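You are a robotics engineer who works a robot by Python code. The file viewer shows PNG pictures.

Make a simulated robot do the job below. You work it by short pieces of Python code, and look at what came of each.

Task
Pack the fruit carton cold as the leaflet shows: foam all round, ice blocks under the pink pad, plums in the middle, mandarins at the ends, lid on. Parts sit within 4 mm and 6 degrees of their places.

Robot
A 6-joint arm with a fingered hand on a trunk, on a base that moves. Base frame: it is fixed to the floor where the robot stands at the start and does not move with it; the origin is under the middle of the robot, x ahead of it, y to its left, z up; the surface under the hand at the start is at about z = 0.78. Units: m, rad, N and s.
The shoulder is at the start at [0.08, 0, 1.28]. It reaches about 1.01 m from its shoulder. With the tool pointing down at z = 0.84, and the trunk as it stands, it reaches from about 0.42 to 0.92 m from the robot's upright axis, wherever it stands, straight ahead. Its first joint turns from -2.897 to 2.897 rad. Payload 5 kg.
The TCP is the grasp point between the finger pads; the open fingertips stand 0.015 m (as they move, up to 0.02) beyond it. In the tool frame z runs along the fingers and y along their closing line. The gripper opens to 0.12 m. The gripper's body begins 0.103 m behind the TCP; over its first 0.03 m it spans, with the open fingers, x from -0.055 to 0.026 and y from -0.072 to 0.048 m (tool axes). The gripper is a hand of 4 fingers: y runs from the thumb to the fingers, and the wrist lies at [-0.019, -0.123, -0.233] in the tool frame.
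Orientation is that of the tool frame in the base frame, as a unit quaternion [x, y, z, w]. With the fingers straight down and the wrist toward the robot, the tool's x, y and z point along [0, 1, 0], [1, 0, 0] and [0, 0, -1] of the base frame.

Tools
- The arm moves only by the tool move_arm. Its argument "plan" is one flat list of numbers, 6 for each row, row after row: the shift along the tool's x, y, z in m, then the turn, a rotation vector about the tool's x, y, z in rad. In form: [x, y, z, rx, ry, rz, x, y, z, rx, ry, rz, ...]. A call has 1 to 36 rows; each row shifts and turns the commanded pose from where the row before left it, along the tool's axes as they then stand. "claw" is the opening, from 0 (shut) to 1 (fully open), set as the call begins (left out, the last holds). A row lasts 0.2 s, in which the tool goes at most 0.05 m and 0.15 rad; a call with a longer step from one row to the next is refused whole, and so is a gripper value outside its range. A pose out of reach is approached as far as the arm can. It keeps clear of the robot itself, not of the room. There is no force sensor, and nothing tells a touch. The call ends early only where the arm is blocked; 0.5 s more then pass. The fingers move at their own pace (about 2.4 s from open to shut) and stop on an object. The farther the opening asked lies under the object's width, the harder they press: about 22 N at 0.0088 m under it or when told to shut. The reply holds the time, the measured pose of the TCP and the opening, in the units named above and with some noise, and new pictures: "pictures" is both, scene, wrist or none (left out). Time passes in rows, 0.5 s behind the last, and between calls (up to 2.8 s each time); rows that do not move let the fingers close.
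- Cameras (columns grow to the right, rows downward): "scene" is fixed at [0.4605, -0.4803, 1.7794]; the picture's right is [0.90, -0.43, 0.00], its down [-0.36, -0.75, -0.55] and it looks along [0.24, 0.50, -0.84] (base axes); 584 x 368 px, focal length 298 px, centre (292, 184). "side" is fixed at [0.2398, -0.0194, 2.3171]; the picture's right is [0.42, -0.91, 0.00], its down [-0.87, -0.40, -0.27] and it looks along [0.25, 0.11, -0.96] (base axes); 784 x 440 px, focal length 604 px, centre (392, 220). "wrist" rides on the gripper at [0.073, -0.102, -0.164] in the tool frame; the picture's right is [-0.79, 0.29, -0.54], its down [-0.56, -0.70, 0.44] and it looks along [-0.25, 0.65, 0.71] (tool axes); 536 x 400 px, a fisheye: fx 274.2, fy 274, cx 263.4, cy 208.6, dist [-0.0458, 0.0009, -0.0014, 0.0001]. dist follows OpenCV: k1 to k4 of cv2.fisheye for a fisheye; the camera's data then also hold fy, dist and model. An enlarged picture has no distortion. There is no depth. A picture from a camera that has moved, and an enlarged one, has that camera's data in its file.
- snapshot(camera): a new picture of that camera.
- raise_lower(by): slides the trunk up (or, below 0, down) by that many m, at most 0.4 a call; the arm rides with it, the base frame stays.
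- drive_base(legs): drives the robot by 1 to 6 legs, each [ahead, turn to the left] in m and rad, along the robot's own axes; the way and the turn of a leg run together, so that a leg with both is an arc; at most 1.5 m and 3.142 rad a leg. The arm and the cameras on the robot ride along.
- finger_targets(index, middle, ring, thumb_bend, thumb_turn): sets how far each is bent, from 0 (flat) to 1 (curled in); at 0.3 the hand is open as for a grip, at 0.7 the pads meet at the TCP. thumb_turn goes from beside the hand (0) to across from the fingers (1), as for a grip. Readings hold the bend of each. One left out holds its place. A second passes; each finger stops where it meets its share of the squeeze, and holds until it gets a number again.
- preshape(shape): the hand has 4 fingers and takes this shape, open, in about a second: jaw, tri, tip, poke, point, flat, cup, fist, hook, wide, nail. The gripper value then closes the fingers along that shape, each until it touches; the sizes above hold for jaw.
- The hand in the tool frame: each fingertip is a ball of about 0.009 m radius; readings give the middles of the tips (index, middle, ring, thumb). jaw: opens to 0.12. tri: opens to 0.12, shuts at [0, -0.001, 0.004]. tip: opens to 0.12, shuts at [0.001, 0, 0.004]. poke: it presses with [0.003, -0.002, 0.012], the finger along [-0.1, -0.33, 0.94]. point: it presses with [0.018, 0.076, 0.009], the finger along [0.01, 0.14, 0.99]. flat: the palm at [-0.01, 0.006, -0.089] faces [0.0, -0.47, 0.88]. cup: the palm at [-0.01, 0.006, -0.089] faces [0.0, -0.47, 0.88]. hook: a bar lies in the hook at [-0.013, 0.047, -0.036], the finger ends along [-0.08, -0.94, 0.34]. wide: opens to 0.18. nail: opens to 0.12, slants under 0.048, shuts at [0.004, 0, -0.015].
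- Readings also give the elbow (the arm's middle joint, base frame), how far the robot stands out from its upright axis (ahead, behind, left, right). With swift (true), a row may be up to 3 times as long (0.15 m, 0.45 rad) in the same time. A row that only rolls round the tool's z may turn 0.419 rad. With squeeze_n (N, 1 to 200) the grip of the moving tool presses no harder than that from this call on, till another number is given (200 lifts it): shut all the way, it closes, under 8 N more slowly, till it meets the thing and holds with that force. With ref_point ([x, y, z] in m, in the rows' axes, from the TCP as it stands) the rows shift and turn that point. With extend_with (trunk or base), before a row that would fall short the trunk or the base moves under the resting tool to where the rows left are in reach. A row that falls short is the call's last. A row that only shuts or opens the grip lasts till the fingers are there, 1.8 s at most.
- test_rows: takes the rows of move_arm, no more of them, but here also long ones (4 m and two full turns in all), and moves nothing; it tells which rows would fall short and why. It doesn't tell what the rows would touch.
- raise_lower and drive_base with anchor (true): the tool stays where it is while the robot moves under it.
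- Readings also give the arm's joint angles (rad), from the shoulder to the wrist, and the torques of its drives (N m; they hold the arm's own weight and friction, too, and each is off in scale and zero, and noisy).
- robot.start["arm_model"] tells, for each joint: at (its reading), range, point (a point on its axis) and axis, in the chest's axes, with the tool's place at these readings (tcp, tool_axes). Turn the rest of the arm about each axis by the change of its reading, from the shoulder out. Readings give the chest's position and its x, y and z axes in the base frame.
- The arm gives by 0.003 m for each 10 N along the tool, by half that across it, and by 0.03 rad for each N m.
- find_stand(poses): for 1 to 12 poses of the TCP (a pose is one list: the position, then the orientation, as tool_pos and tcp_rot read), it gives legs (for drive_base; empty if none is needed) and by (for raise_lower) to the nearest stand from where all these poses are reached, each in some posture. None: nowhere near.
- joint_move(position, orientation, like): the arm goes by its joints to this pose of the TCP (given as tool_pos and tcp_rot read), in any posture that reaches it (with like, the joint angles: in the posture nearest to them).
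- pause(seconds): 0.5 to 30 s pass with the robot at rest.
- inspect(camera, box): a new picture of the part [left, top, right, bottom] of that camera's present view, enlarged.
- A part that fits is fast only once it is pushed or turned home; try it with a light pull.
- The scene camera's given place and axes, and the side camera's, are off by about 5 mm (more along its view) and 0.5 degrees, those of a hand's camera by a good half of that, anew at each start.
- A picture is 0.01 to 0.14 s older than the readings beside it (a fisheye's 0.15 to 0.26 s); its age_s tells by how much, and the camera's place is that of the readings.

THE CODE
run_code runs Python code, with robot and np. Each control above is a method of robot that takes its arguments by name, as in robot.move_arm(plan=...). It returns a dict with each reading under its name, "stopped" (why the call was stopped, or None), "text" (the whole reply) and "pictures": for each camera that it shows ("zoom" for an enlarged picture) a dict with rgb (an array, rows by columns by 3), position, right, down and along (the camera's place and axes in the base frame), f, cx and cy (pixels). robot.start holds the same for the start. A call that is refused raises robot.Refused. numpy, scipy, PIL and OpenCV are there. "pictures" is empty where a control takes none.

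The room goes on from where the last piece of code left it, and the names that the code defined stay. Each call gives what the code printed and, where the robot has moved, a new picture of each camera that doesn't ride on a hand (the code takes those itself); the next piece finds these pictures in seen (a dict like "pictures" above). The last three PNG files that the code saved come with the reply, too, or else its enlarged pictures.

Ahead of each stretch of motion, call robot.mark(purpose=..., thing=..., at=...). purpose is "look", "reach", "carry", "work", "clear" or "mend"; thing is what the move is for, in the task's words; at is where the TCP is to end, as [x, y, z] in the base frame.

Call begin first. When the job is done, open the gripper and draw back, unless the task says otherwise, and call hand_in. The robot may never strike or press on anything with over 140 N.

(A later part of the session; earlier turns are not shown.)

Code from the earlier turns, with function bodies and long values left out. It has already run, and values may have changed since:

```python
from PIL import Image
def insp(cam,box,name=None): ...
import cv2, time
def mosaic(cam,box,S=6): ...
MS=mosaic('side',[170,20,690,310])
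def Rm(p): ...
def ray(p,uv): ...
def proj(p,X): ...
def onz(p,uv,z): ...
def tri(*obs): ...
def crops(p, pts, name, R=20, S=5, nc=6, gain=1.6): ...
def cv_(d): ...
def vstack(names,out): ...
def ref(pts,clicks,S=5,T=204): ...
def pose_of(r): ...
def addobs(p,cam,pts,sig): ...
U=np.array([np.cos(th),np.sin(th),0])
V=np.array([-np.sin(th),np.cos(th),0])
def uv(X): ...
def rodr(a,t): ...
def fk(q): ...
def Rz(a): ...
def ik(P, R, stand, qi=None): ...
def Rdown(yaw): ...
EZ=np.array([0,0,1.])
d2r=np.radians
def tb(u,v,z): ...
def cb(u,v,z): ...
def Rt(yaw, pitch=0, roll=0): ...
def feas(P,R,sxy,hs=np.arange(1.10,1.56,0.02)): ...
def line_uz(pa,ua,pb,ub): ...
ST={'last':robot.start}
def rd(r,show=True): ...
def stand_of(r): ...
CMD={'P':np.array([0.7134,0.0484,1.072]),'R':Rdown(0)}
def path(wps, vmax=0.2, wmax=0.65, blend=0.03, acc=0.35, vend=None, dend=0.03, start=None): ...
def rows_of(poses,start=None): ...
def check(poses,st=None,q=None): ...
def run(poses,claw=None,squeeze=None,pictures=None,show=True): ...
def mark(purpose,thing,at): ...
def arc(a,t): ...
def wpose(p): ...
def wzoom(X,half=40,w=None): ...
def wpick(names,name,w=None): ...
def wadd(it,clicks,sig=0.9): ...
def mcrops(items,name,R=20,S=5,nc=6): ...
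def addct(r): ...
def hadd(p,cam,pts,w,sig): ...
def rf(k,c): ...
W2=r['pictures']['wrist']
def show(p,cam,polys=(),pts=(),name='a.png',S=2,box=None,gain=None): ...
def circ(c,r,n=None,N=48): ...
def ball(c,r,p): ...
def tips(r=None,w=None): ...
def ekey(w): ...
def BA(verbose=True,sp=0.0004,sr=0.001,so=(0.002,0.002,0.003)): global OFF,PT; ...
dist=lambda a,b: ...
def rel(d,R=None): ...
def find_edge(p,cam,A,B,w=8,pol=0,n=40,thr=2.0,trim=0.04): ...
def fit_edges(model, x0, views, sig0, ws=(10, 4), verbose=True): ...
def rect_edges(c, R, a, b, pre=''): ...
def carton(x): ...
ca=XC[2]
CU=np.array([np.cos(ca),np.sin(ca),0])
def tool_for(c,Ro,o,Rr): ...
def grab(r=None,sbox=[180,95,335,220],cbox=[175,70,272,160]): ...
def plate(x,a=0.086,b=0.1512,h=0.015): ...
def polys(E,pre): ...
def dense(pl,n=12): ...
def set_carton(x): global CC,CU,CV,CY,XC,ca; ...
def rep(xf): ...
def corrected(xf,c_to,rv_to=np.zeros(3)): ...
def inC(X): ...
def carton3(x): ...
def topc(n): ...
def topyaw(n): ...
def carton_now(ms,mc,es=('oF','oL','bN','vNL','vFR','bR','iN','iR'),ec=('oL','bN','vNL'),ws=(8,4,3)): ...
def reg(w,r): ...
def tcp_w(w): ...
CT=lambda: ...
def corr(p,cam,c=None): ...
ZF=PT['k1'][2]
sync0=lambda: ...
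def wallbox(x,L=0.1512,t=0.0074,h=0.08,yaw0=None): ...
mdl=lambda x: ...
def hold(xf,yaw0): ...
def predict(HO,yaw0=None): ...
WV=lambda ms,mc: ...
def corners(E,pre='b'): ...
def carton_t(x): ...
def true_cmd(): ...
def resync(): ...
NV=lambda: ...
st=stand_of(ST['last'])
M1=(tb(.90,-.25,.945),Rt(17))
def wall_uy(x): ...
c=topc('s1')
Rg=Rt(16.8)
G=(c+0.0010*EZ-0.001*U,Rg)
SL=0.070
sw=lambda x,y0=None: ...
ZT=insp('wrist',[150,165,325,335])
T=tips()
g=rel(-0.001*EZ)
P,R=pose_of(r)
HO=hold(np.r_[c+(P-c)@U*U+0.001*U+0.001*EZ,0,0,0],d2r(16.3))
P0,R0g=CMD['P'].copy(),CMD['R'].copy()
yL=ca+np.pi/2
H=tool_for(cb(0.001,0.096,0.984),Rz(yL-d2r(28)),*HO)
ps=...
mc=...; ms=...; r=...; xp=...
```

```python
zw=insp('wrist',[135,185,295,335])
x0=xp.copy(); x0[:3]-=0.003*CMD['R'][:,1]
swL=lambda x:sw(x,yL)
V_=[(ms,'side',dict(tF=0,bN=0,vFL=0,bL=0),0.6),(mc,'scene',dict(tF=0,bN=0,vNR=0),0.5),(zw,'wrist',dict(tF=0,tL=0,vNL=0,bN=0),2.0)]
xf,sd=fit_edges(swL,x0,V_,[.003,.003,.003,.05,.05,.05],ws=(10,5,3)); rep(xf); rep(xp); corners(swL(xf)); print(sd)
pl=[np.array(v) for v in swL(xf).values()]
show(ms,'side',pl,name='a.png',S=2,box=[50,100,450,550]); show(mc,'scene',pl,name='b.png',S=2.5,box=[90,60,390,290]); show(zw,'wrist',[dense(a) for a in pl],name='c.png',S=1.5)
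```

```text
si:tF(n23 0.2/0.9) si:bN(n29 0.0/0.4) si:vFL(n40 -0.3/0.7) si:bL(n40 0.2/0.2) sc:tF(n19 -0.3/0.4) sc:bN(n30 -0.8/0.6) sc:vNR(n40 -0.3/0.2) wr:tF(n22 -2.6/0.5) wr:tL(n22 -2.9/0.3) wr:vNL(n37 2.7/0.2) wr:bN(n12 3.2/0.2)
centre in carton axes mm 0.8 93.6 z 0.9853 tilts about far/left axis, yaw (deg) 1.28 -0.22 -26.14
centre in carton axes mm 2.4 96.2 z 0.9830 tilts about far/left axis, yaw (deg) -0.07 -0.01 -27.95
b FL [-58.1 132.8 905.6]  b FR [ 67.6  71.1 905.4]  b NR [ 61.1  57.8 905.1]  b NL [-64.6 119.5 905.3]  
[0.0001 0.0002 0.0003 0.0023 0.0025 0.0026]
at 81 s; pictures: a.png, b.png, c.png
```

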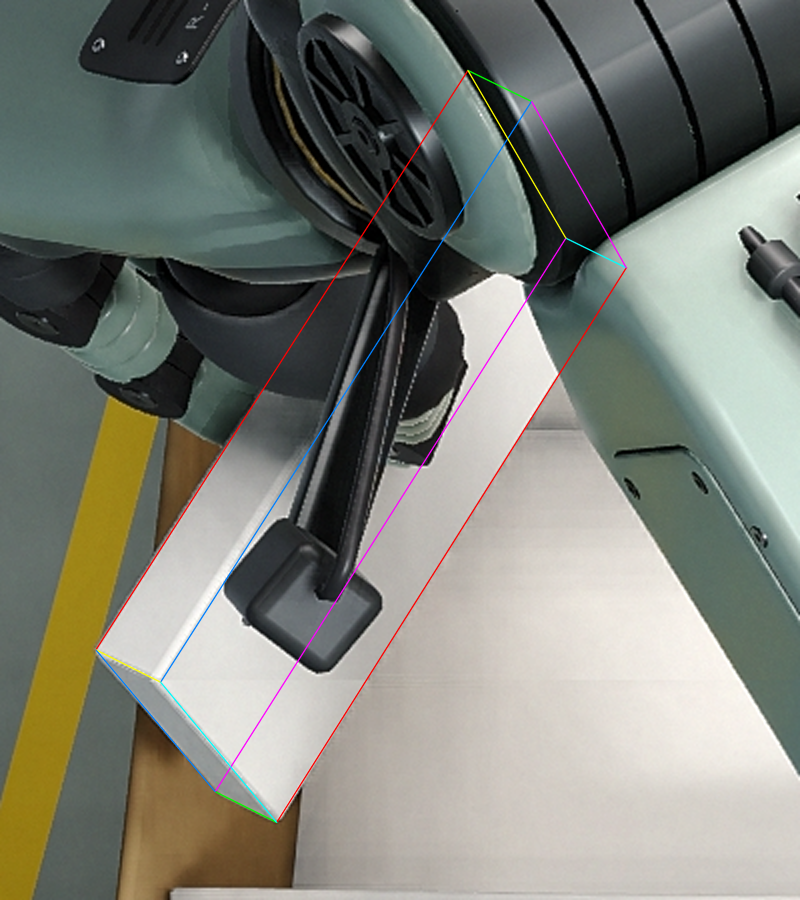

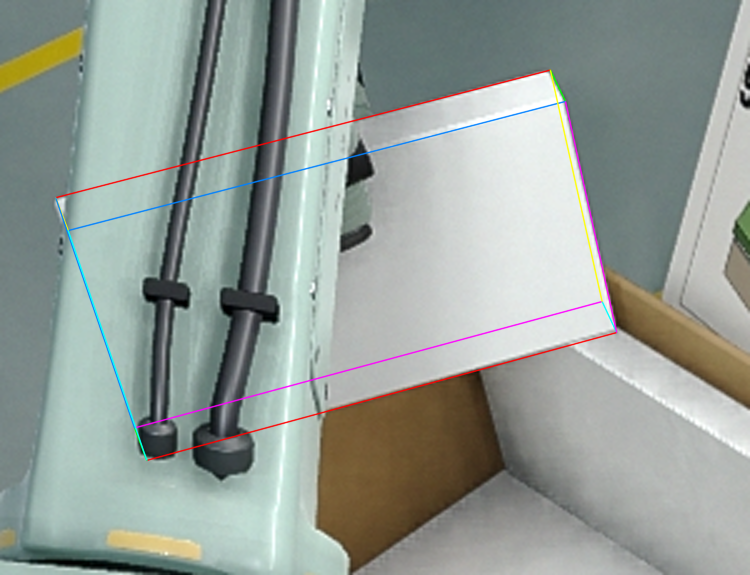

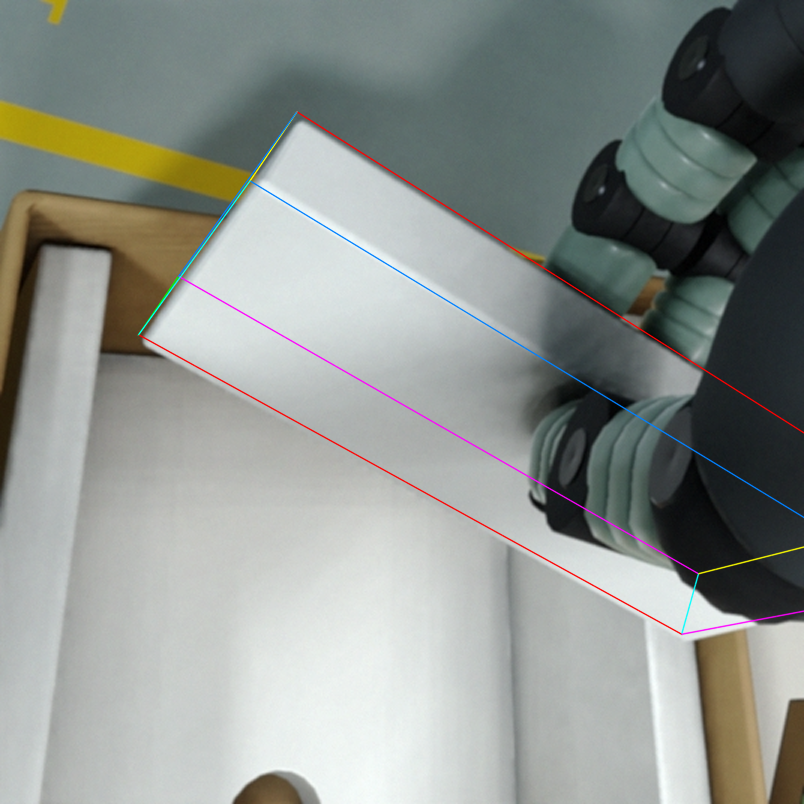

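```python
ya=lambda d:np.array([0,0,d2r(d)])
gs=[corrected(xf,cb(0.0008,0.095,0.975),ya(-26.3)),corrected(xf,cb(0.0008,0.098,0.925),ya(-26)),corrected(xf,cb(-0.0003,0.132,0.9145),ya(-5)),corrected(xf,cb(-0.0003,0.143,0.914),ya(0)+d2r(0.4)*CU)]
mark('carry','short foam wall',gs[-1][0])
ps=path(gs,vmax=0.06,wmax=0.3,blend=0.006,vend=0.025,dend=0.03); ps.append(ps[-1]); check(ps); HO=hold(xf,yL)
r=run(ps,pictures='wrist'); print(r['fingertips'],r['joint torques'])
ms,mc,w=grab(sbox=[175,95,330,220],cbox=[175,60,272,182]); zw=insp('wrist',[115,185,295,335])
carton_now(ms,mc,es=('oF','bN','vNL','vFR','bR'),ec=('oF','bN','bR','vFR'),ws=(5,3))
xp=predict(HO,yL); rep(xp); pl=[np.array(v) for v in swL(xp).values()]
show(ms,'side',pl,name='a.png',S=1.4,box=[0,0,950,650]); show(mc,'scene',pl,name='b.png',S=1.8,box=[0,40,584,480]); show(zw,'wrist',[dense(a) for a in pl],name='c.png',S=1.5)
```

```text
rows 18 max err 0.0000 min elbow bend 0.67 min j6 -1.61 elbow z min 1.04 max dq 0.06
t=84.6 stopped None pos [0.5666 0.6815 0.9116] yaw 113.43 z [ 0.0072 -0.0149 -0.9999] w 0.0108
   off cmd mm [ 0.6  1.5 -0.2] deg [0.08 0.07 0.09]
[[0.0112, 0.0113, 0.0037], [-0.0124, 0.0118, 0.0051], [-0.0331, -0.0049, -0.0778], [0.0006, -0.0171, 0.0037]] [0.57, 24.74, -1.45, 9.36, 1.69, 0.4, 0.15]
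si:oF(n24 0.9/0.6) si:bN(n25 0.2/0.3) si:vNL(n38 0.2/0.4) si:vFR(n40 -0.1/0.3) si:bR(n40 1.0/0.2) sc:oF(n35 0.2/0.4) sc:bN(n36 0.1/0.1) sc:bR(n40 -0.4/0.1) sc:vFR(n39 -0.9/0.4)
carton moved mm [-0.11 -0.11] deg 0.02
centre in carton axes mm -0.2 143.5 z 0.9149 tilts about far/left axis, yaw (deg) 0.57 0.06 0.04
at 85 s; pictures: scene, side, a.png, b.png, c.png
```

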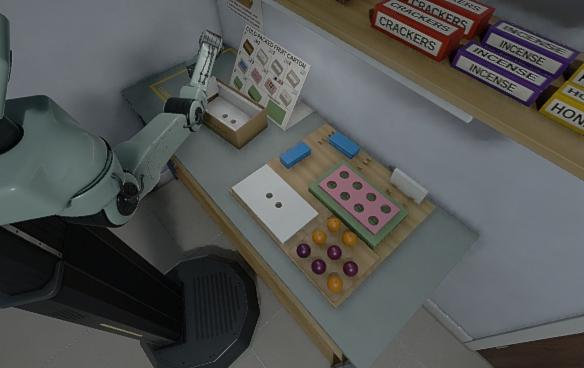

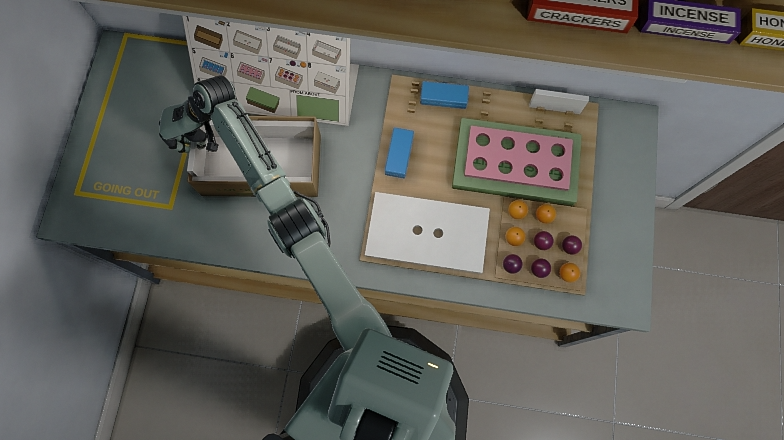

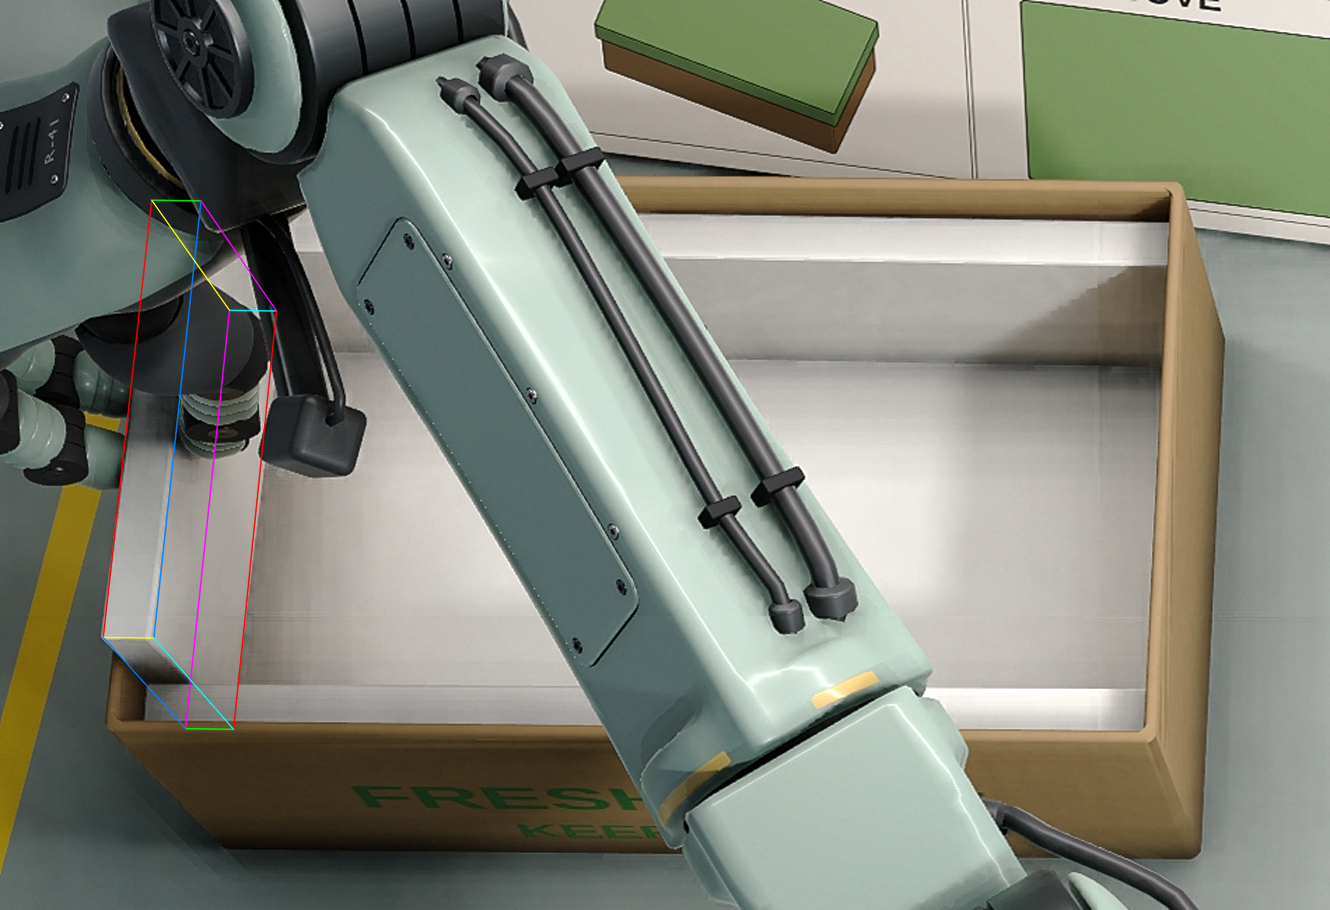

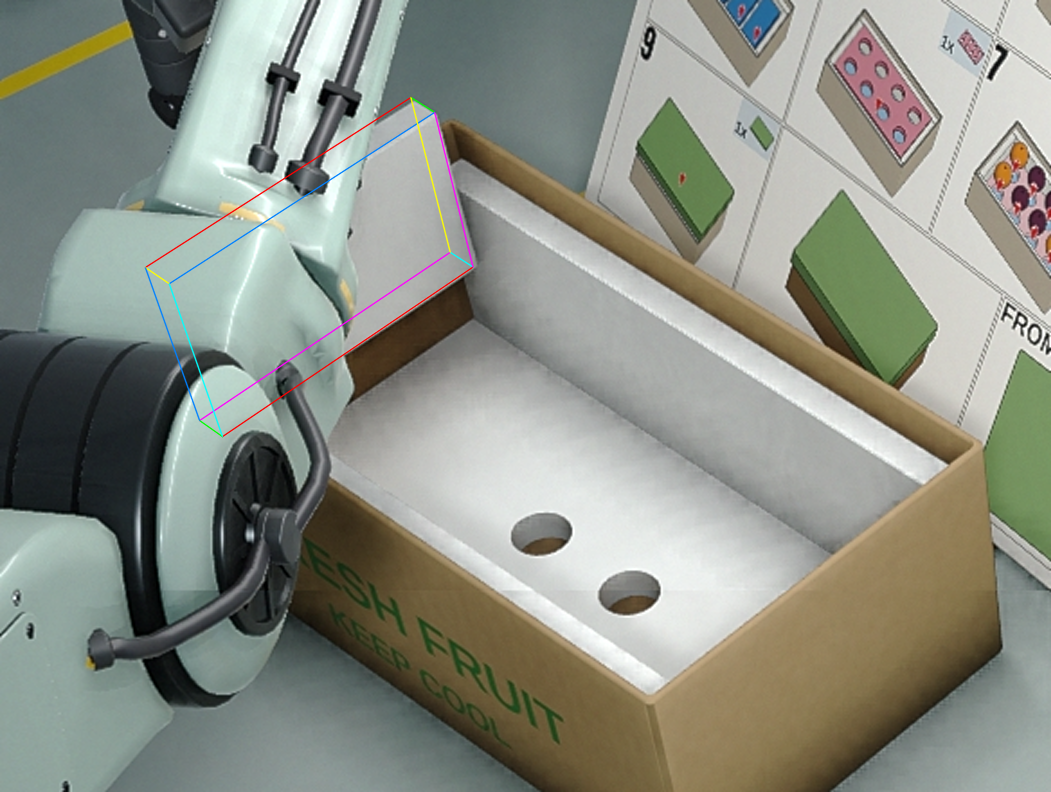

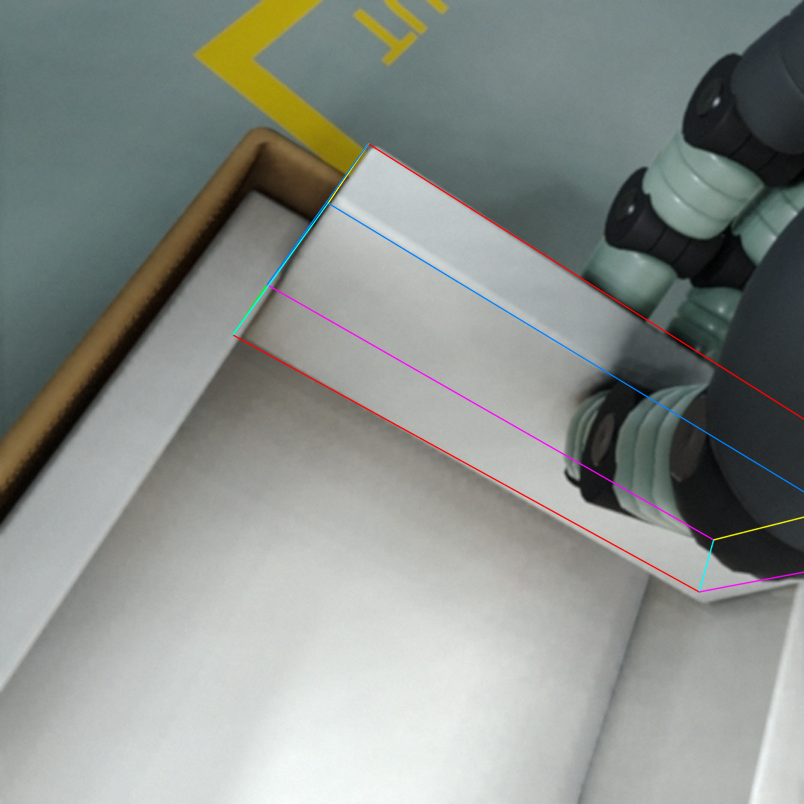

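```python
mark('clear','short foam wall',CMD['P'])
r=run([rel([0,0,0])],claw=0.024/0.12,pictures='wrist'); print(r['fingertips'],r['joint torques'])
ms,mc,w=grab(sbox=[175,95,330,220],cbox=[175,60,272,182]); zw=insp('wrist',[115,185,295,335])
x0=np.r_[cb(0,0.1445,0.8745),0,0,0]; pl=[np.array(v) for v in swL(x0).values()]
show(ms,'side',pl,name='a.png',S=1.4,box=[0,0,950,650]); show(mc,'scene',pl,name='b.png',S=1.8,box=[0,40,584,480]); show(zw,'wrist',[dense(a) for a in pl],name='c.png',S=1.5)
```

```text
t=86.0 stopped None pos [0.5667 0.6813 0.9115] yaw 113.32 z [ 0.0072 -0.0149 -0.9999] w 0.0229
   off cmd mm [ 0.7  1.3 -0.3] deg [ 0.08  0.07 -0.03]
[[0.012, 0.0199, 0.0043], [-0.0118, 0.0208, 0.0052], [-0.0334, -0.0081, -0.0673], [0.0002, -0.023, 0.0046]] [0.54, 25.06, -1.42, 8.86, 1.65, 0.4, 0.11]
at 86 s; pictures: scene, side, a.png, b.png, c.png
```

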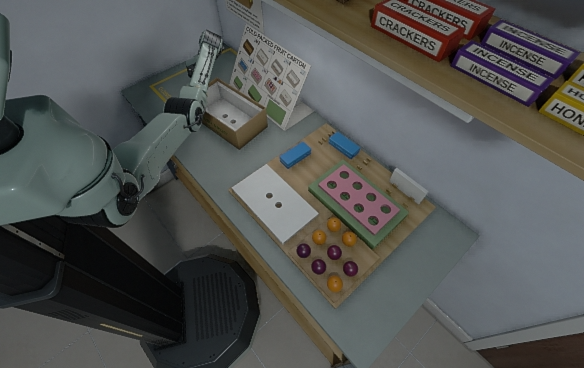

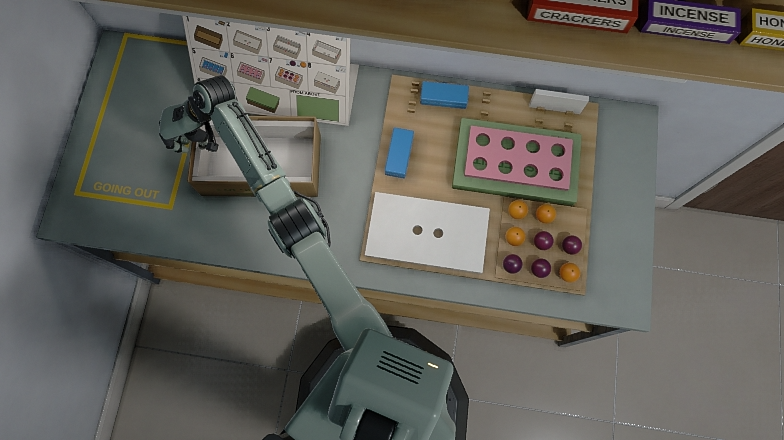

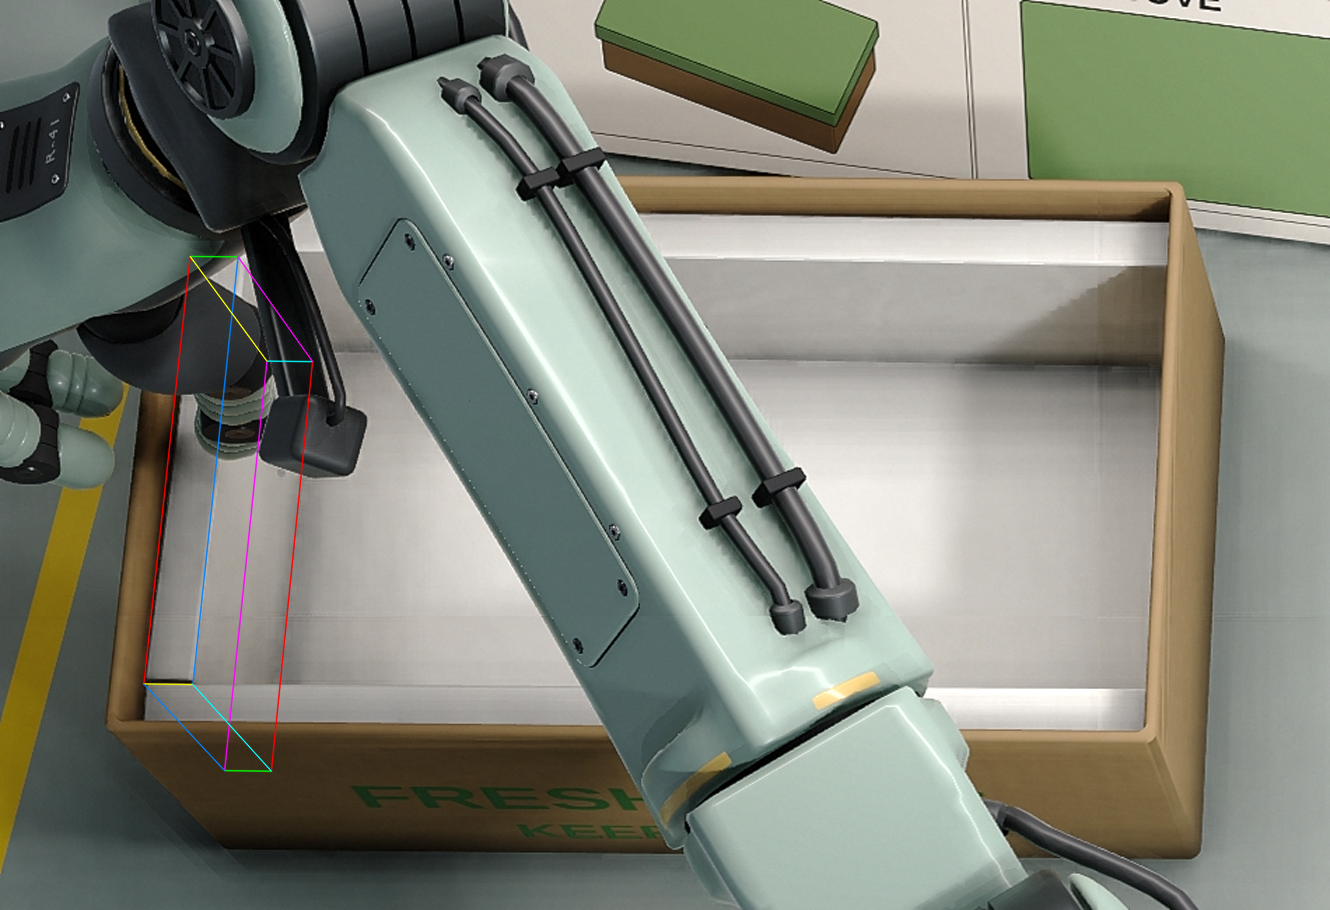

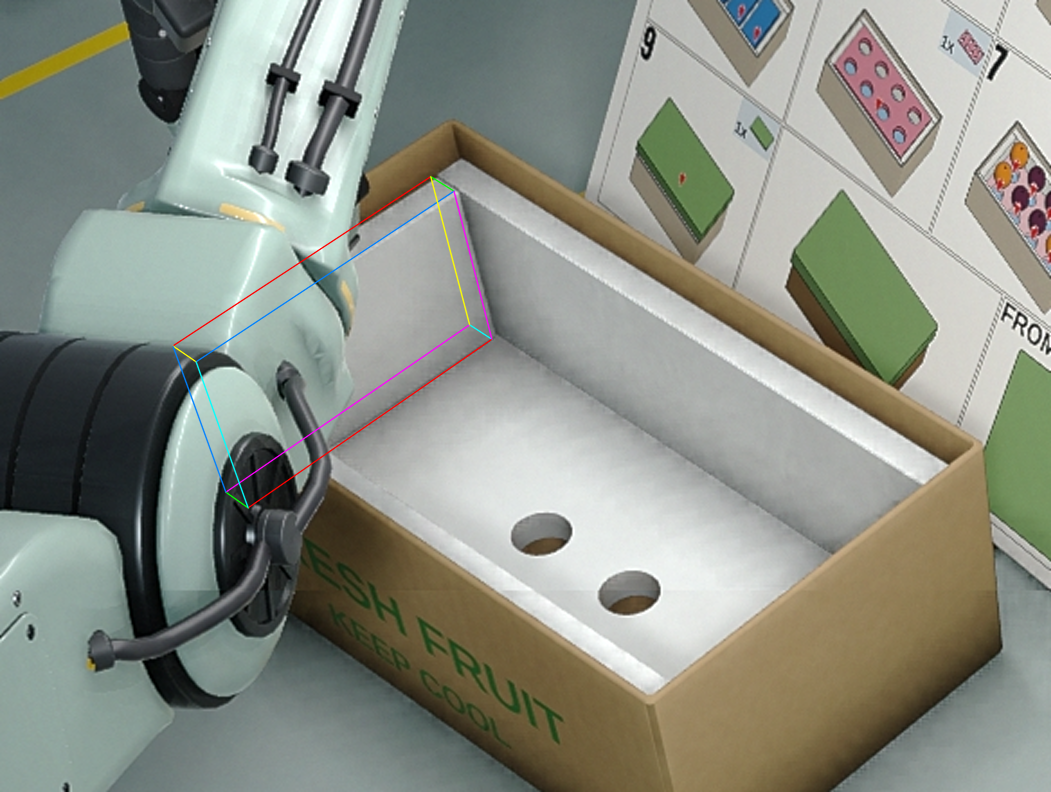

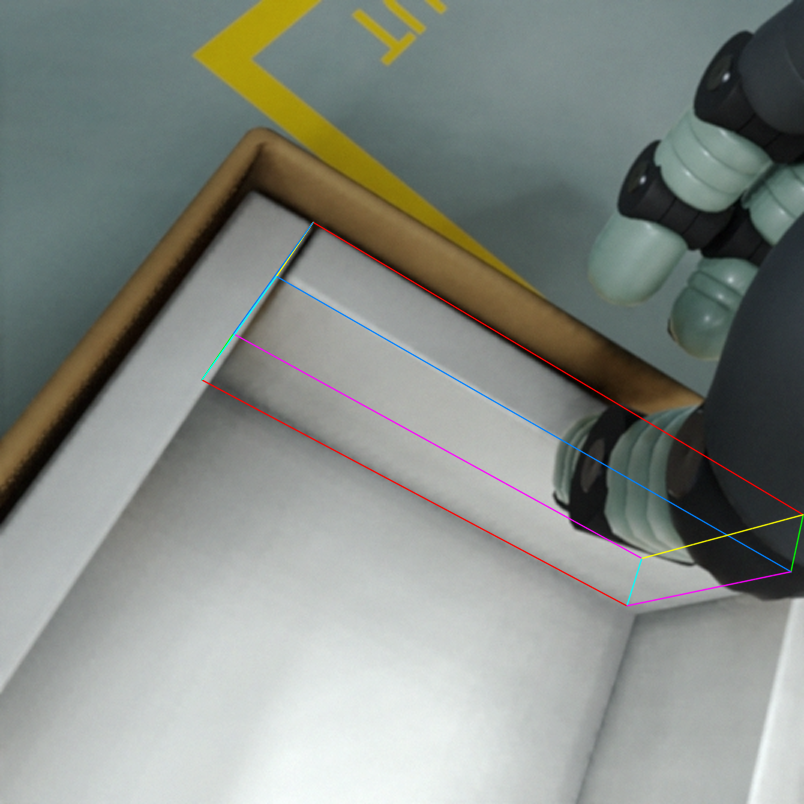

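```python
zp=insp('wrist',[400,60,536,230]); zs=insp('scene',[215,0,290,47])
Image.fromarray(zp['rgb']).resize((1072,1072),Image.LANCZOS).save('a.png'); Image.fromarray(zs['rgb']).resize((1168,736),Image.LANCZOS).save('b.png')
mh=mosaic('side',[140,95,270,168]); Image.fromarray(mh['rgb']).resize((1568,880),Image.LANCZOS).save('c.png')
print(uv(onz(corr(MS,'side'),(2930,514),0.7787)),uv(PT['leaf']),uv(PT['trFR']),uv(PT['ibFL']),uv(PT['ibFR']))
```

```text
[ 1.102  -0.6972  0.7787] [1.0941 0.149  0.7797] [ 1.0772 -0.5303  0.7876] [ 1.0484 -0.0391  0.8228] [ 1.0547 -0.166   0.8231]
at 86 s; pictures: a.png, b.png, c.png
```

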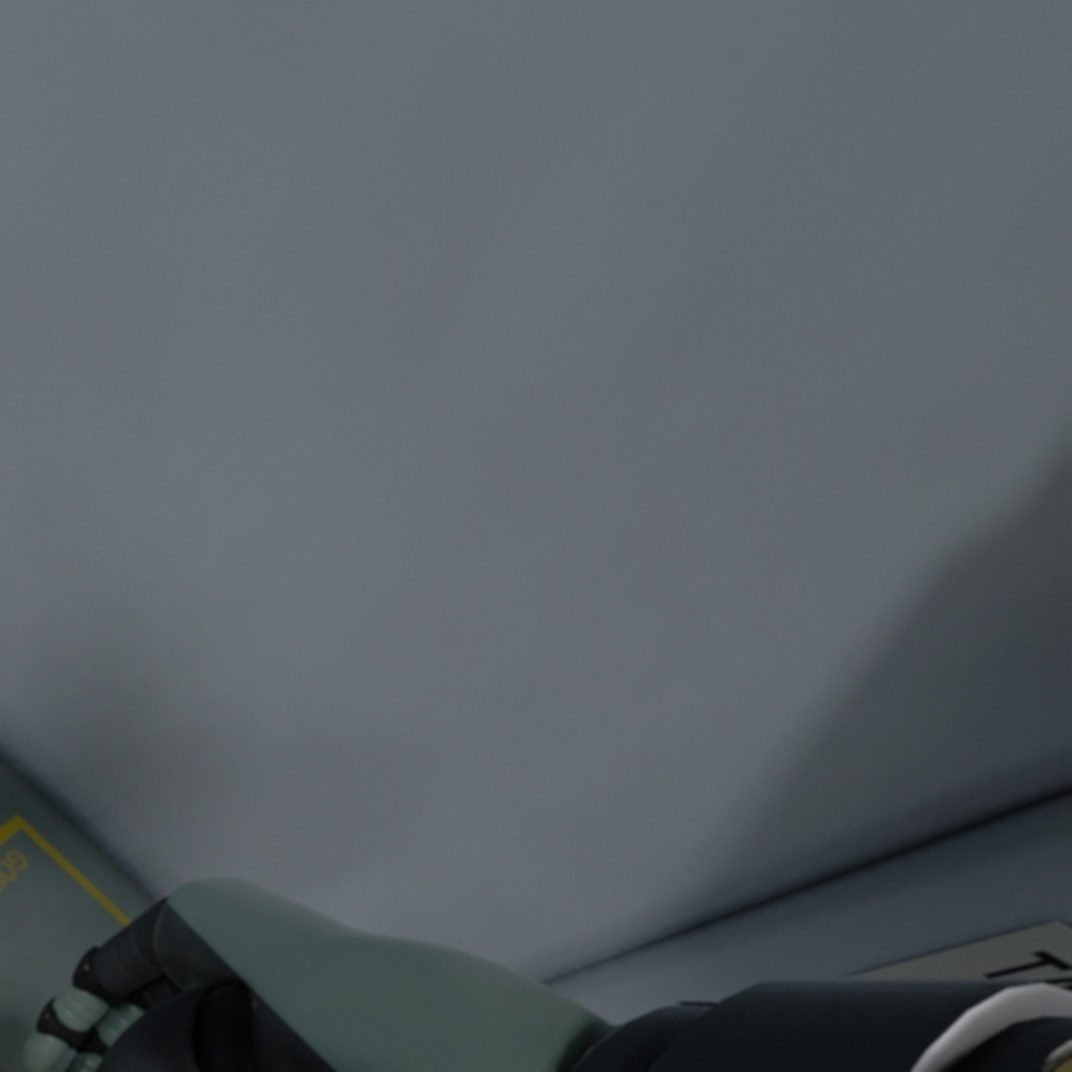

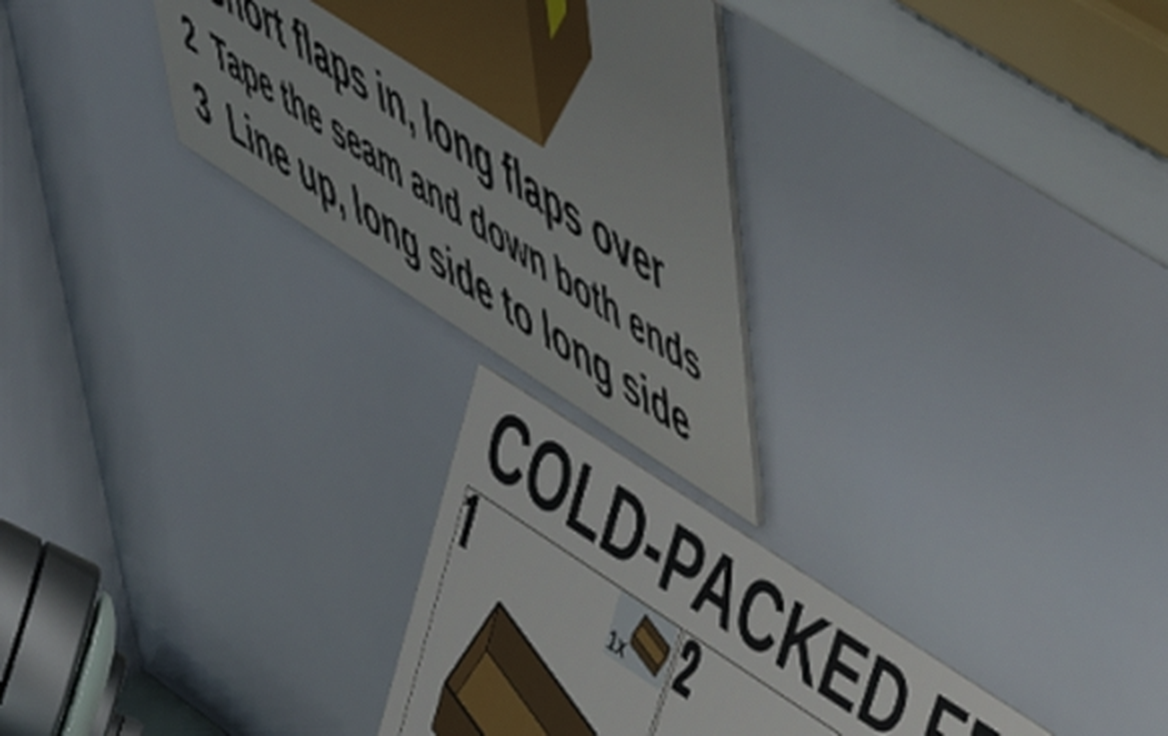

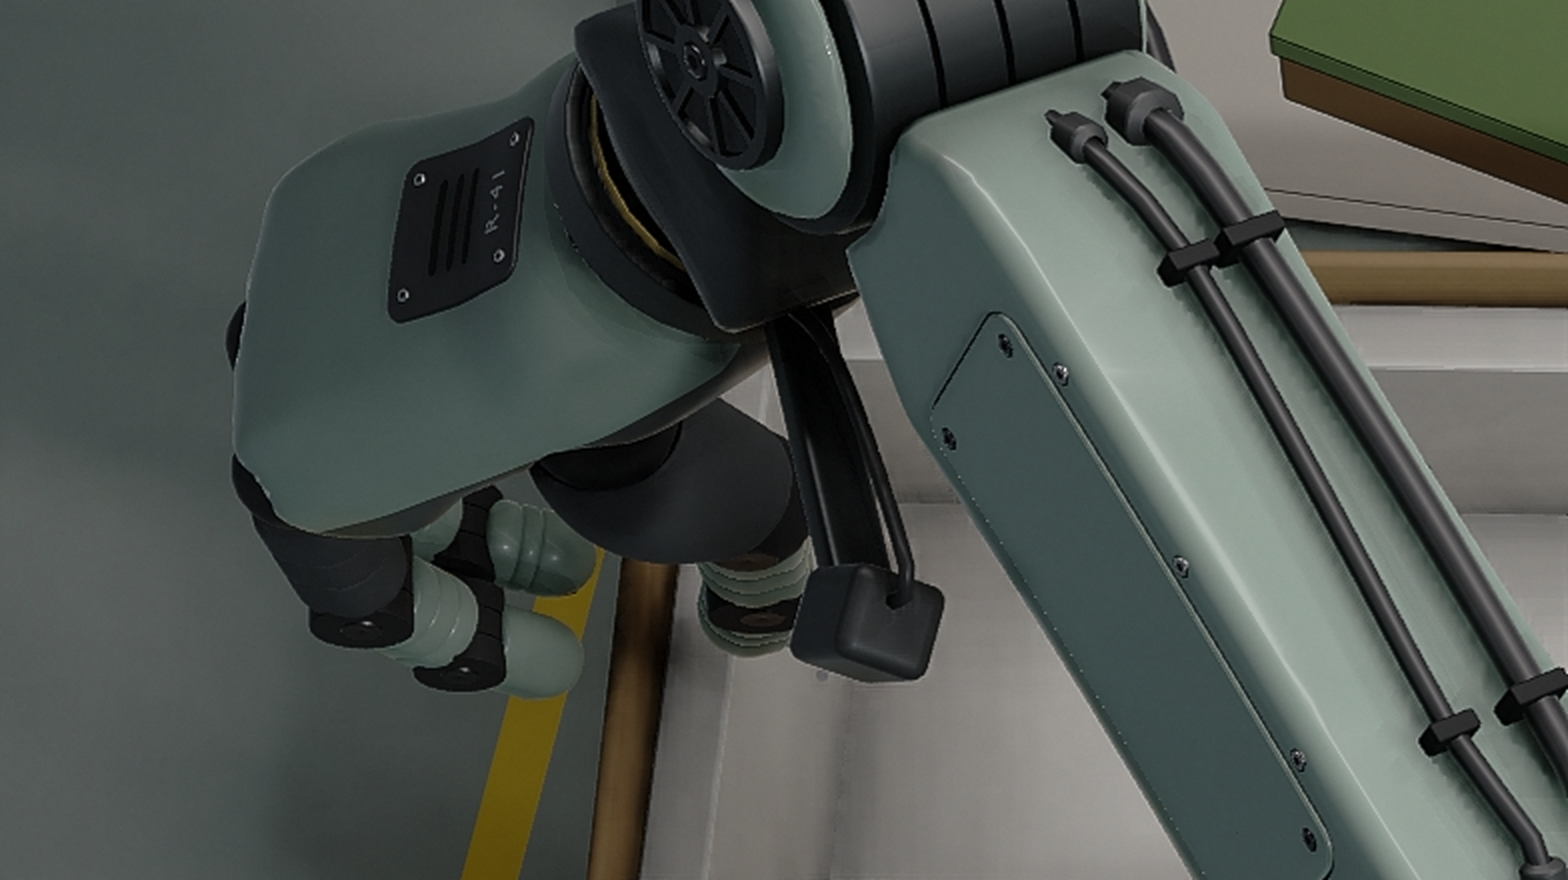

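```python
P,R=pose_of(ST['last']); a=corr(mh,'side'); b=corr(zw,'wrist')
for n,(s_,w_) in dict(DIP=((464,671),(641,184)),PIP=((360,628),(723,77)),thIP=((763,618),(594,464)),thMCP=((760,560),(683,470)),tip=((541,655),(627,262))).items():
    X,e=tri((a,np.array(s_)/2),(b,np.array(w_)/1.5)); print(n,np.round(1000*R.T@(X-P),1),e)
print(ST['last']['fingertips'])
im=cv2.resize(W2['rgb'][90:170,410:510],None,fx=10,fy=10,interpolation=cv2.INTER_CUBIC); Image.fromarray(np.clip(im*2.0,0,255).astype(np.uint8)).save('a.png')
for s_,w_ in (((180,142),(855,232)),((757,526),(912,310))):
    X,e=tri((corr(zs,'scene'),np.array(s_)/2),(corr(W2,'wrist'),np.array(w_)/2)); print(uv(X),e)
z=insp('side',[630,150,784,240],'b.png'); ZBB=z
```

```text
DIP [20.2 31.  -7. ] [0.1, 0.1]
PIP [ 23.   41.3 -36.5] [0.3, 0.3]
thIP [ 11.1 -33.5 -17.1] [0.0, 0.0]
thMCP [ 14.3 -45.6 -55.4] [0.1, 0.1]
tip [12.4 19.5  3.3] [0.2, 0.2]
[[0.012, 0.0199, 0.0043], [-0.0118, 0.0208, 0.0052], [-0.0334, -0.0081, -0.0673], [0.0002, -0.023, 0.0046]]
[1.0797 0.8058 1.0034] [8.5, 8.5]
[1.0512 0.4606 1.0379] [6.1, 6.1]
at 86 s; pictures: a.png, b.png
```

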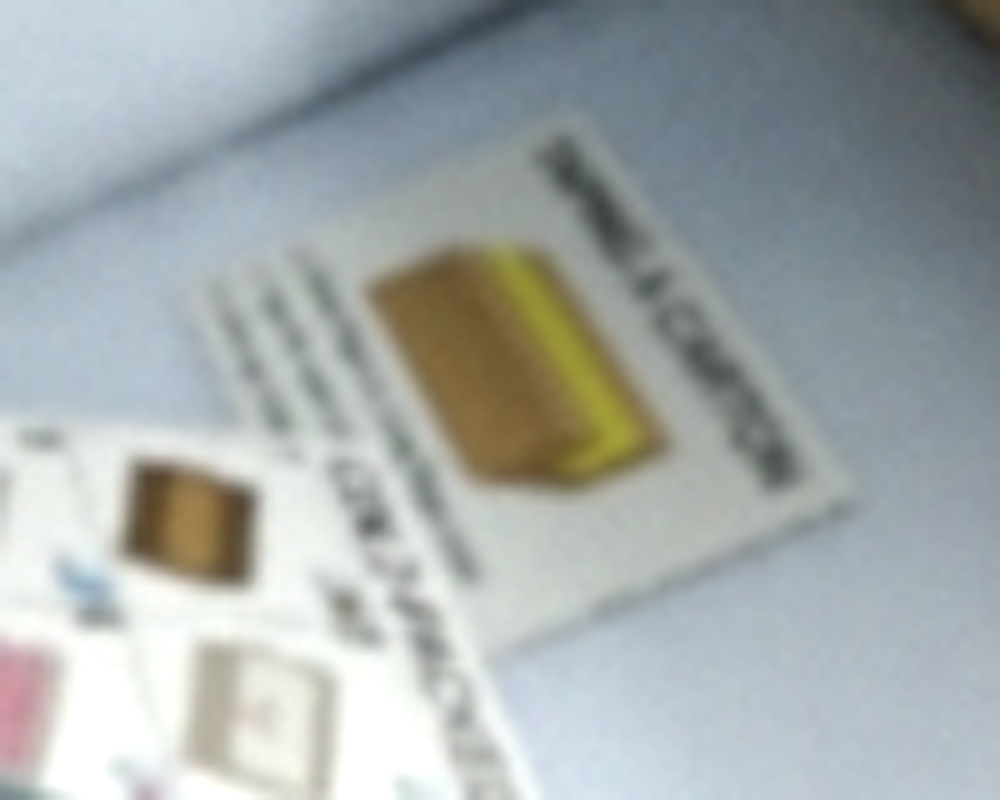

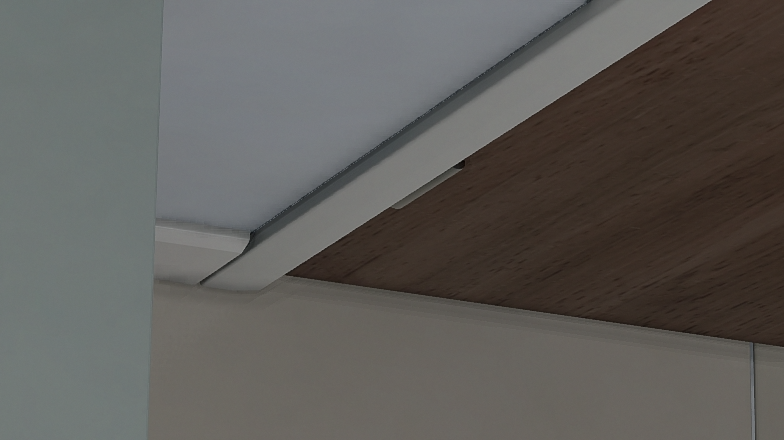

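```python
zb=corr(ZBB,'side'); print('door foot',uv(onz(zb,(500,306),0.0)),'skirting foot',uv(onz(zb,(175,284),0.0)),'frame foot',uv(onz(zb,(230,291),0.0)))
for s_,w_ in (((180,142),(427.3,119.2)),((542,146),(457.2,138.6))):
    X,e=tri((corr(zs,'scene'),np.array(s_)/2),(corr(W2,'wrist'),np.array(w_))); print(uv(X),e)
for k in ('iaFL','iaFR','iaNL','ibFL','ibFR'): print(k,uv(PT[k]))
def boxm(x,a,b,h,yaw0=0):
    R=Rz(yaw0+x[3]); c=np.array(x[:3]); E=rect_edges(c,R,a,b,'t'); E.update(rect_edges(c-h*EZ,R,a,b,'b'))
    for k,n in (('FL','F'),('FR','R'),('NR','N'),('NL','L')): E['v'+k]=(E['t'+n][0],E['b'+n][0])
    return E
m1=mosaic('side',[375,70,505,190]); m2=mosaic('scene',[270,118,367,178])
ice=lambda x:boxm(x,x[4],x[5],2*x[6])
IA,sd=fit_edges(ice,[*tb(.834,-0.0075,0.823),d2r(14),0.0635,0.0275,0.018],[(m1,'side',dict(tF=0,tL=0,tR=0,bN=0),0.6),(m2,'scene',dict(tF=0,tL=0,bR=0,bN=0,vFR=0,vNL=0),0.5)],[.004,.004,.002,.05,.003,.002,.001],ws=(10,5,3)); print(IA,uv(IA[:3]),np.degrees(IA[3]))
IB,sd=fit_edges(ice,[*tb(1.024,-0.104,0.823),d2r(19),0.0275,0.0635,0.018],[(m1,'side',dict(tF=0,tL=0,tR=0,bN=0),0.6),(m2,'scene',dict(tF=0,tL=0,bR=0,bN=0,vFR=0,vNL=0),0.5)],[.004,.004,.002,.05,.002,.003,.001],ws=(10,5,3)); print(IB,uv(IB[:3]),np.degrees(IB[3]))
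pl=[np.array(v) for v in list(ice(IA).values())+list(ice(IB).values())]
show(m1,'side',pl,name='a.png',S=1.5,box=[0,0,784,700]); show(m2,'scene',pl,name='b.png',S=2)
```

```text
door foot [ 1.1178 -1.2912  0.    ] skirting foot [ 1.0943 -1.0287  0.    ] frame foot [ 1.0954 -1.0733  0.    ]
[1.0925 0.8172 0.9958] [2.8, 2.8]
[1.0932 0.6047 1.0737] [2.0, 2.0]
iaFL [0.8996 0.0173 0.8229]
iaFR [ 0.8982 -0.0375  0.823 ]
iaNL [0.7726 0.021  0.823 ]
ibFL [ 1.0484 -0.0391  0.8228]
ibFR [ 1.0547 -0.166   0.8231]
si:tF(n40 0.3/0.2) si:tL(n40 0.9/0.3) si:tR(n40 1.0/0.4) si:bN(n40 0.5/0.2) sc:tF(n40 0.2/0.2) sc:tL(n40 -0.6/0.2) sc:bR(n40 -0.5/0.2) sc:bN(n40 0.0/0.1) sc:vFR(n40 -0.8/0.2) sc:vNL(n40 0.8/0.2)
[0.8054 0.2215 0.8235 0.2504 0.063  0.0274 0.0166] [ 0.8352 -0.0083  0.8235] 14.349305629108338
si:tF(n40 0.2/0.3) si:tL(n39 1.1/0.2) si:tR(n40 1.1/0.6) si:bN(n40 0.7/0.2) sc:tF(n40 0.0/0.2) sc:tL(n40 -0.5/0.2) sc:bR(n40 -0.5/0.1) sc:bN(n40 -0.3/0.1) sc:vFR(n40 -0.6/0.2) sc:vNL(n40 0.8/0.2)
[1.0136 0.1819 0.8236 0.3245 0.0266 0.0636 0.0173] [ 1.0246 -0.1037  0.8236] 18.591977361303357
at 86 s; pictures: a.png, b.png
```

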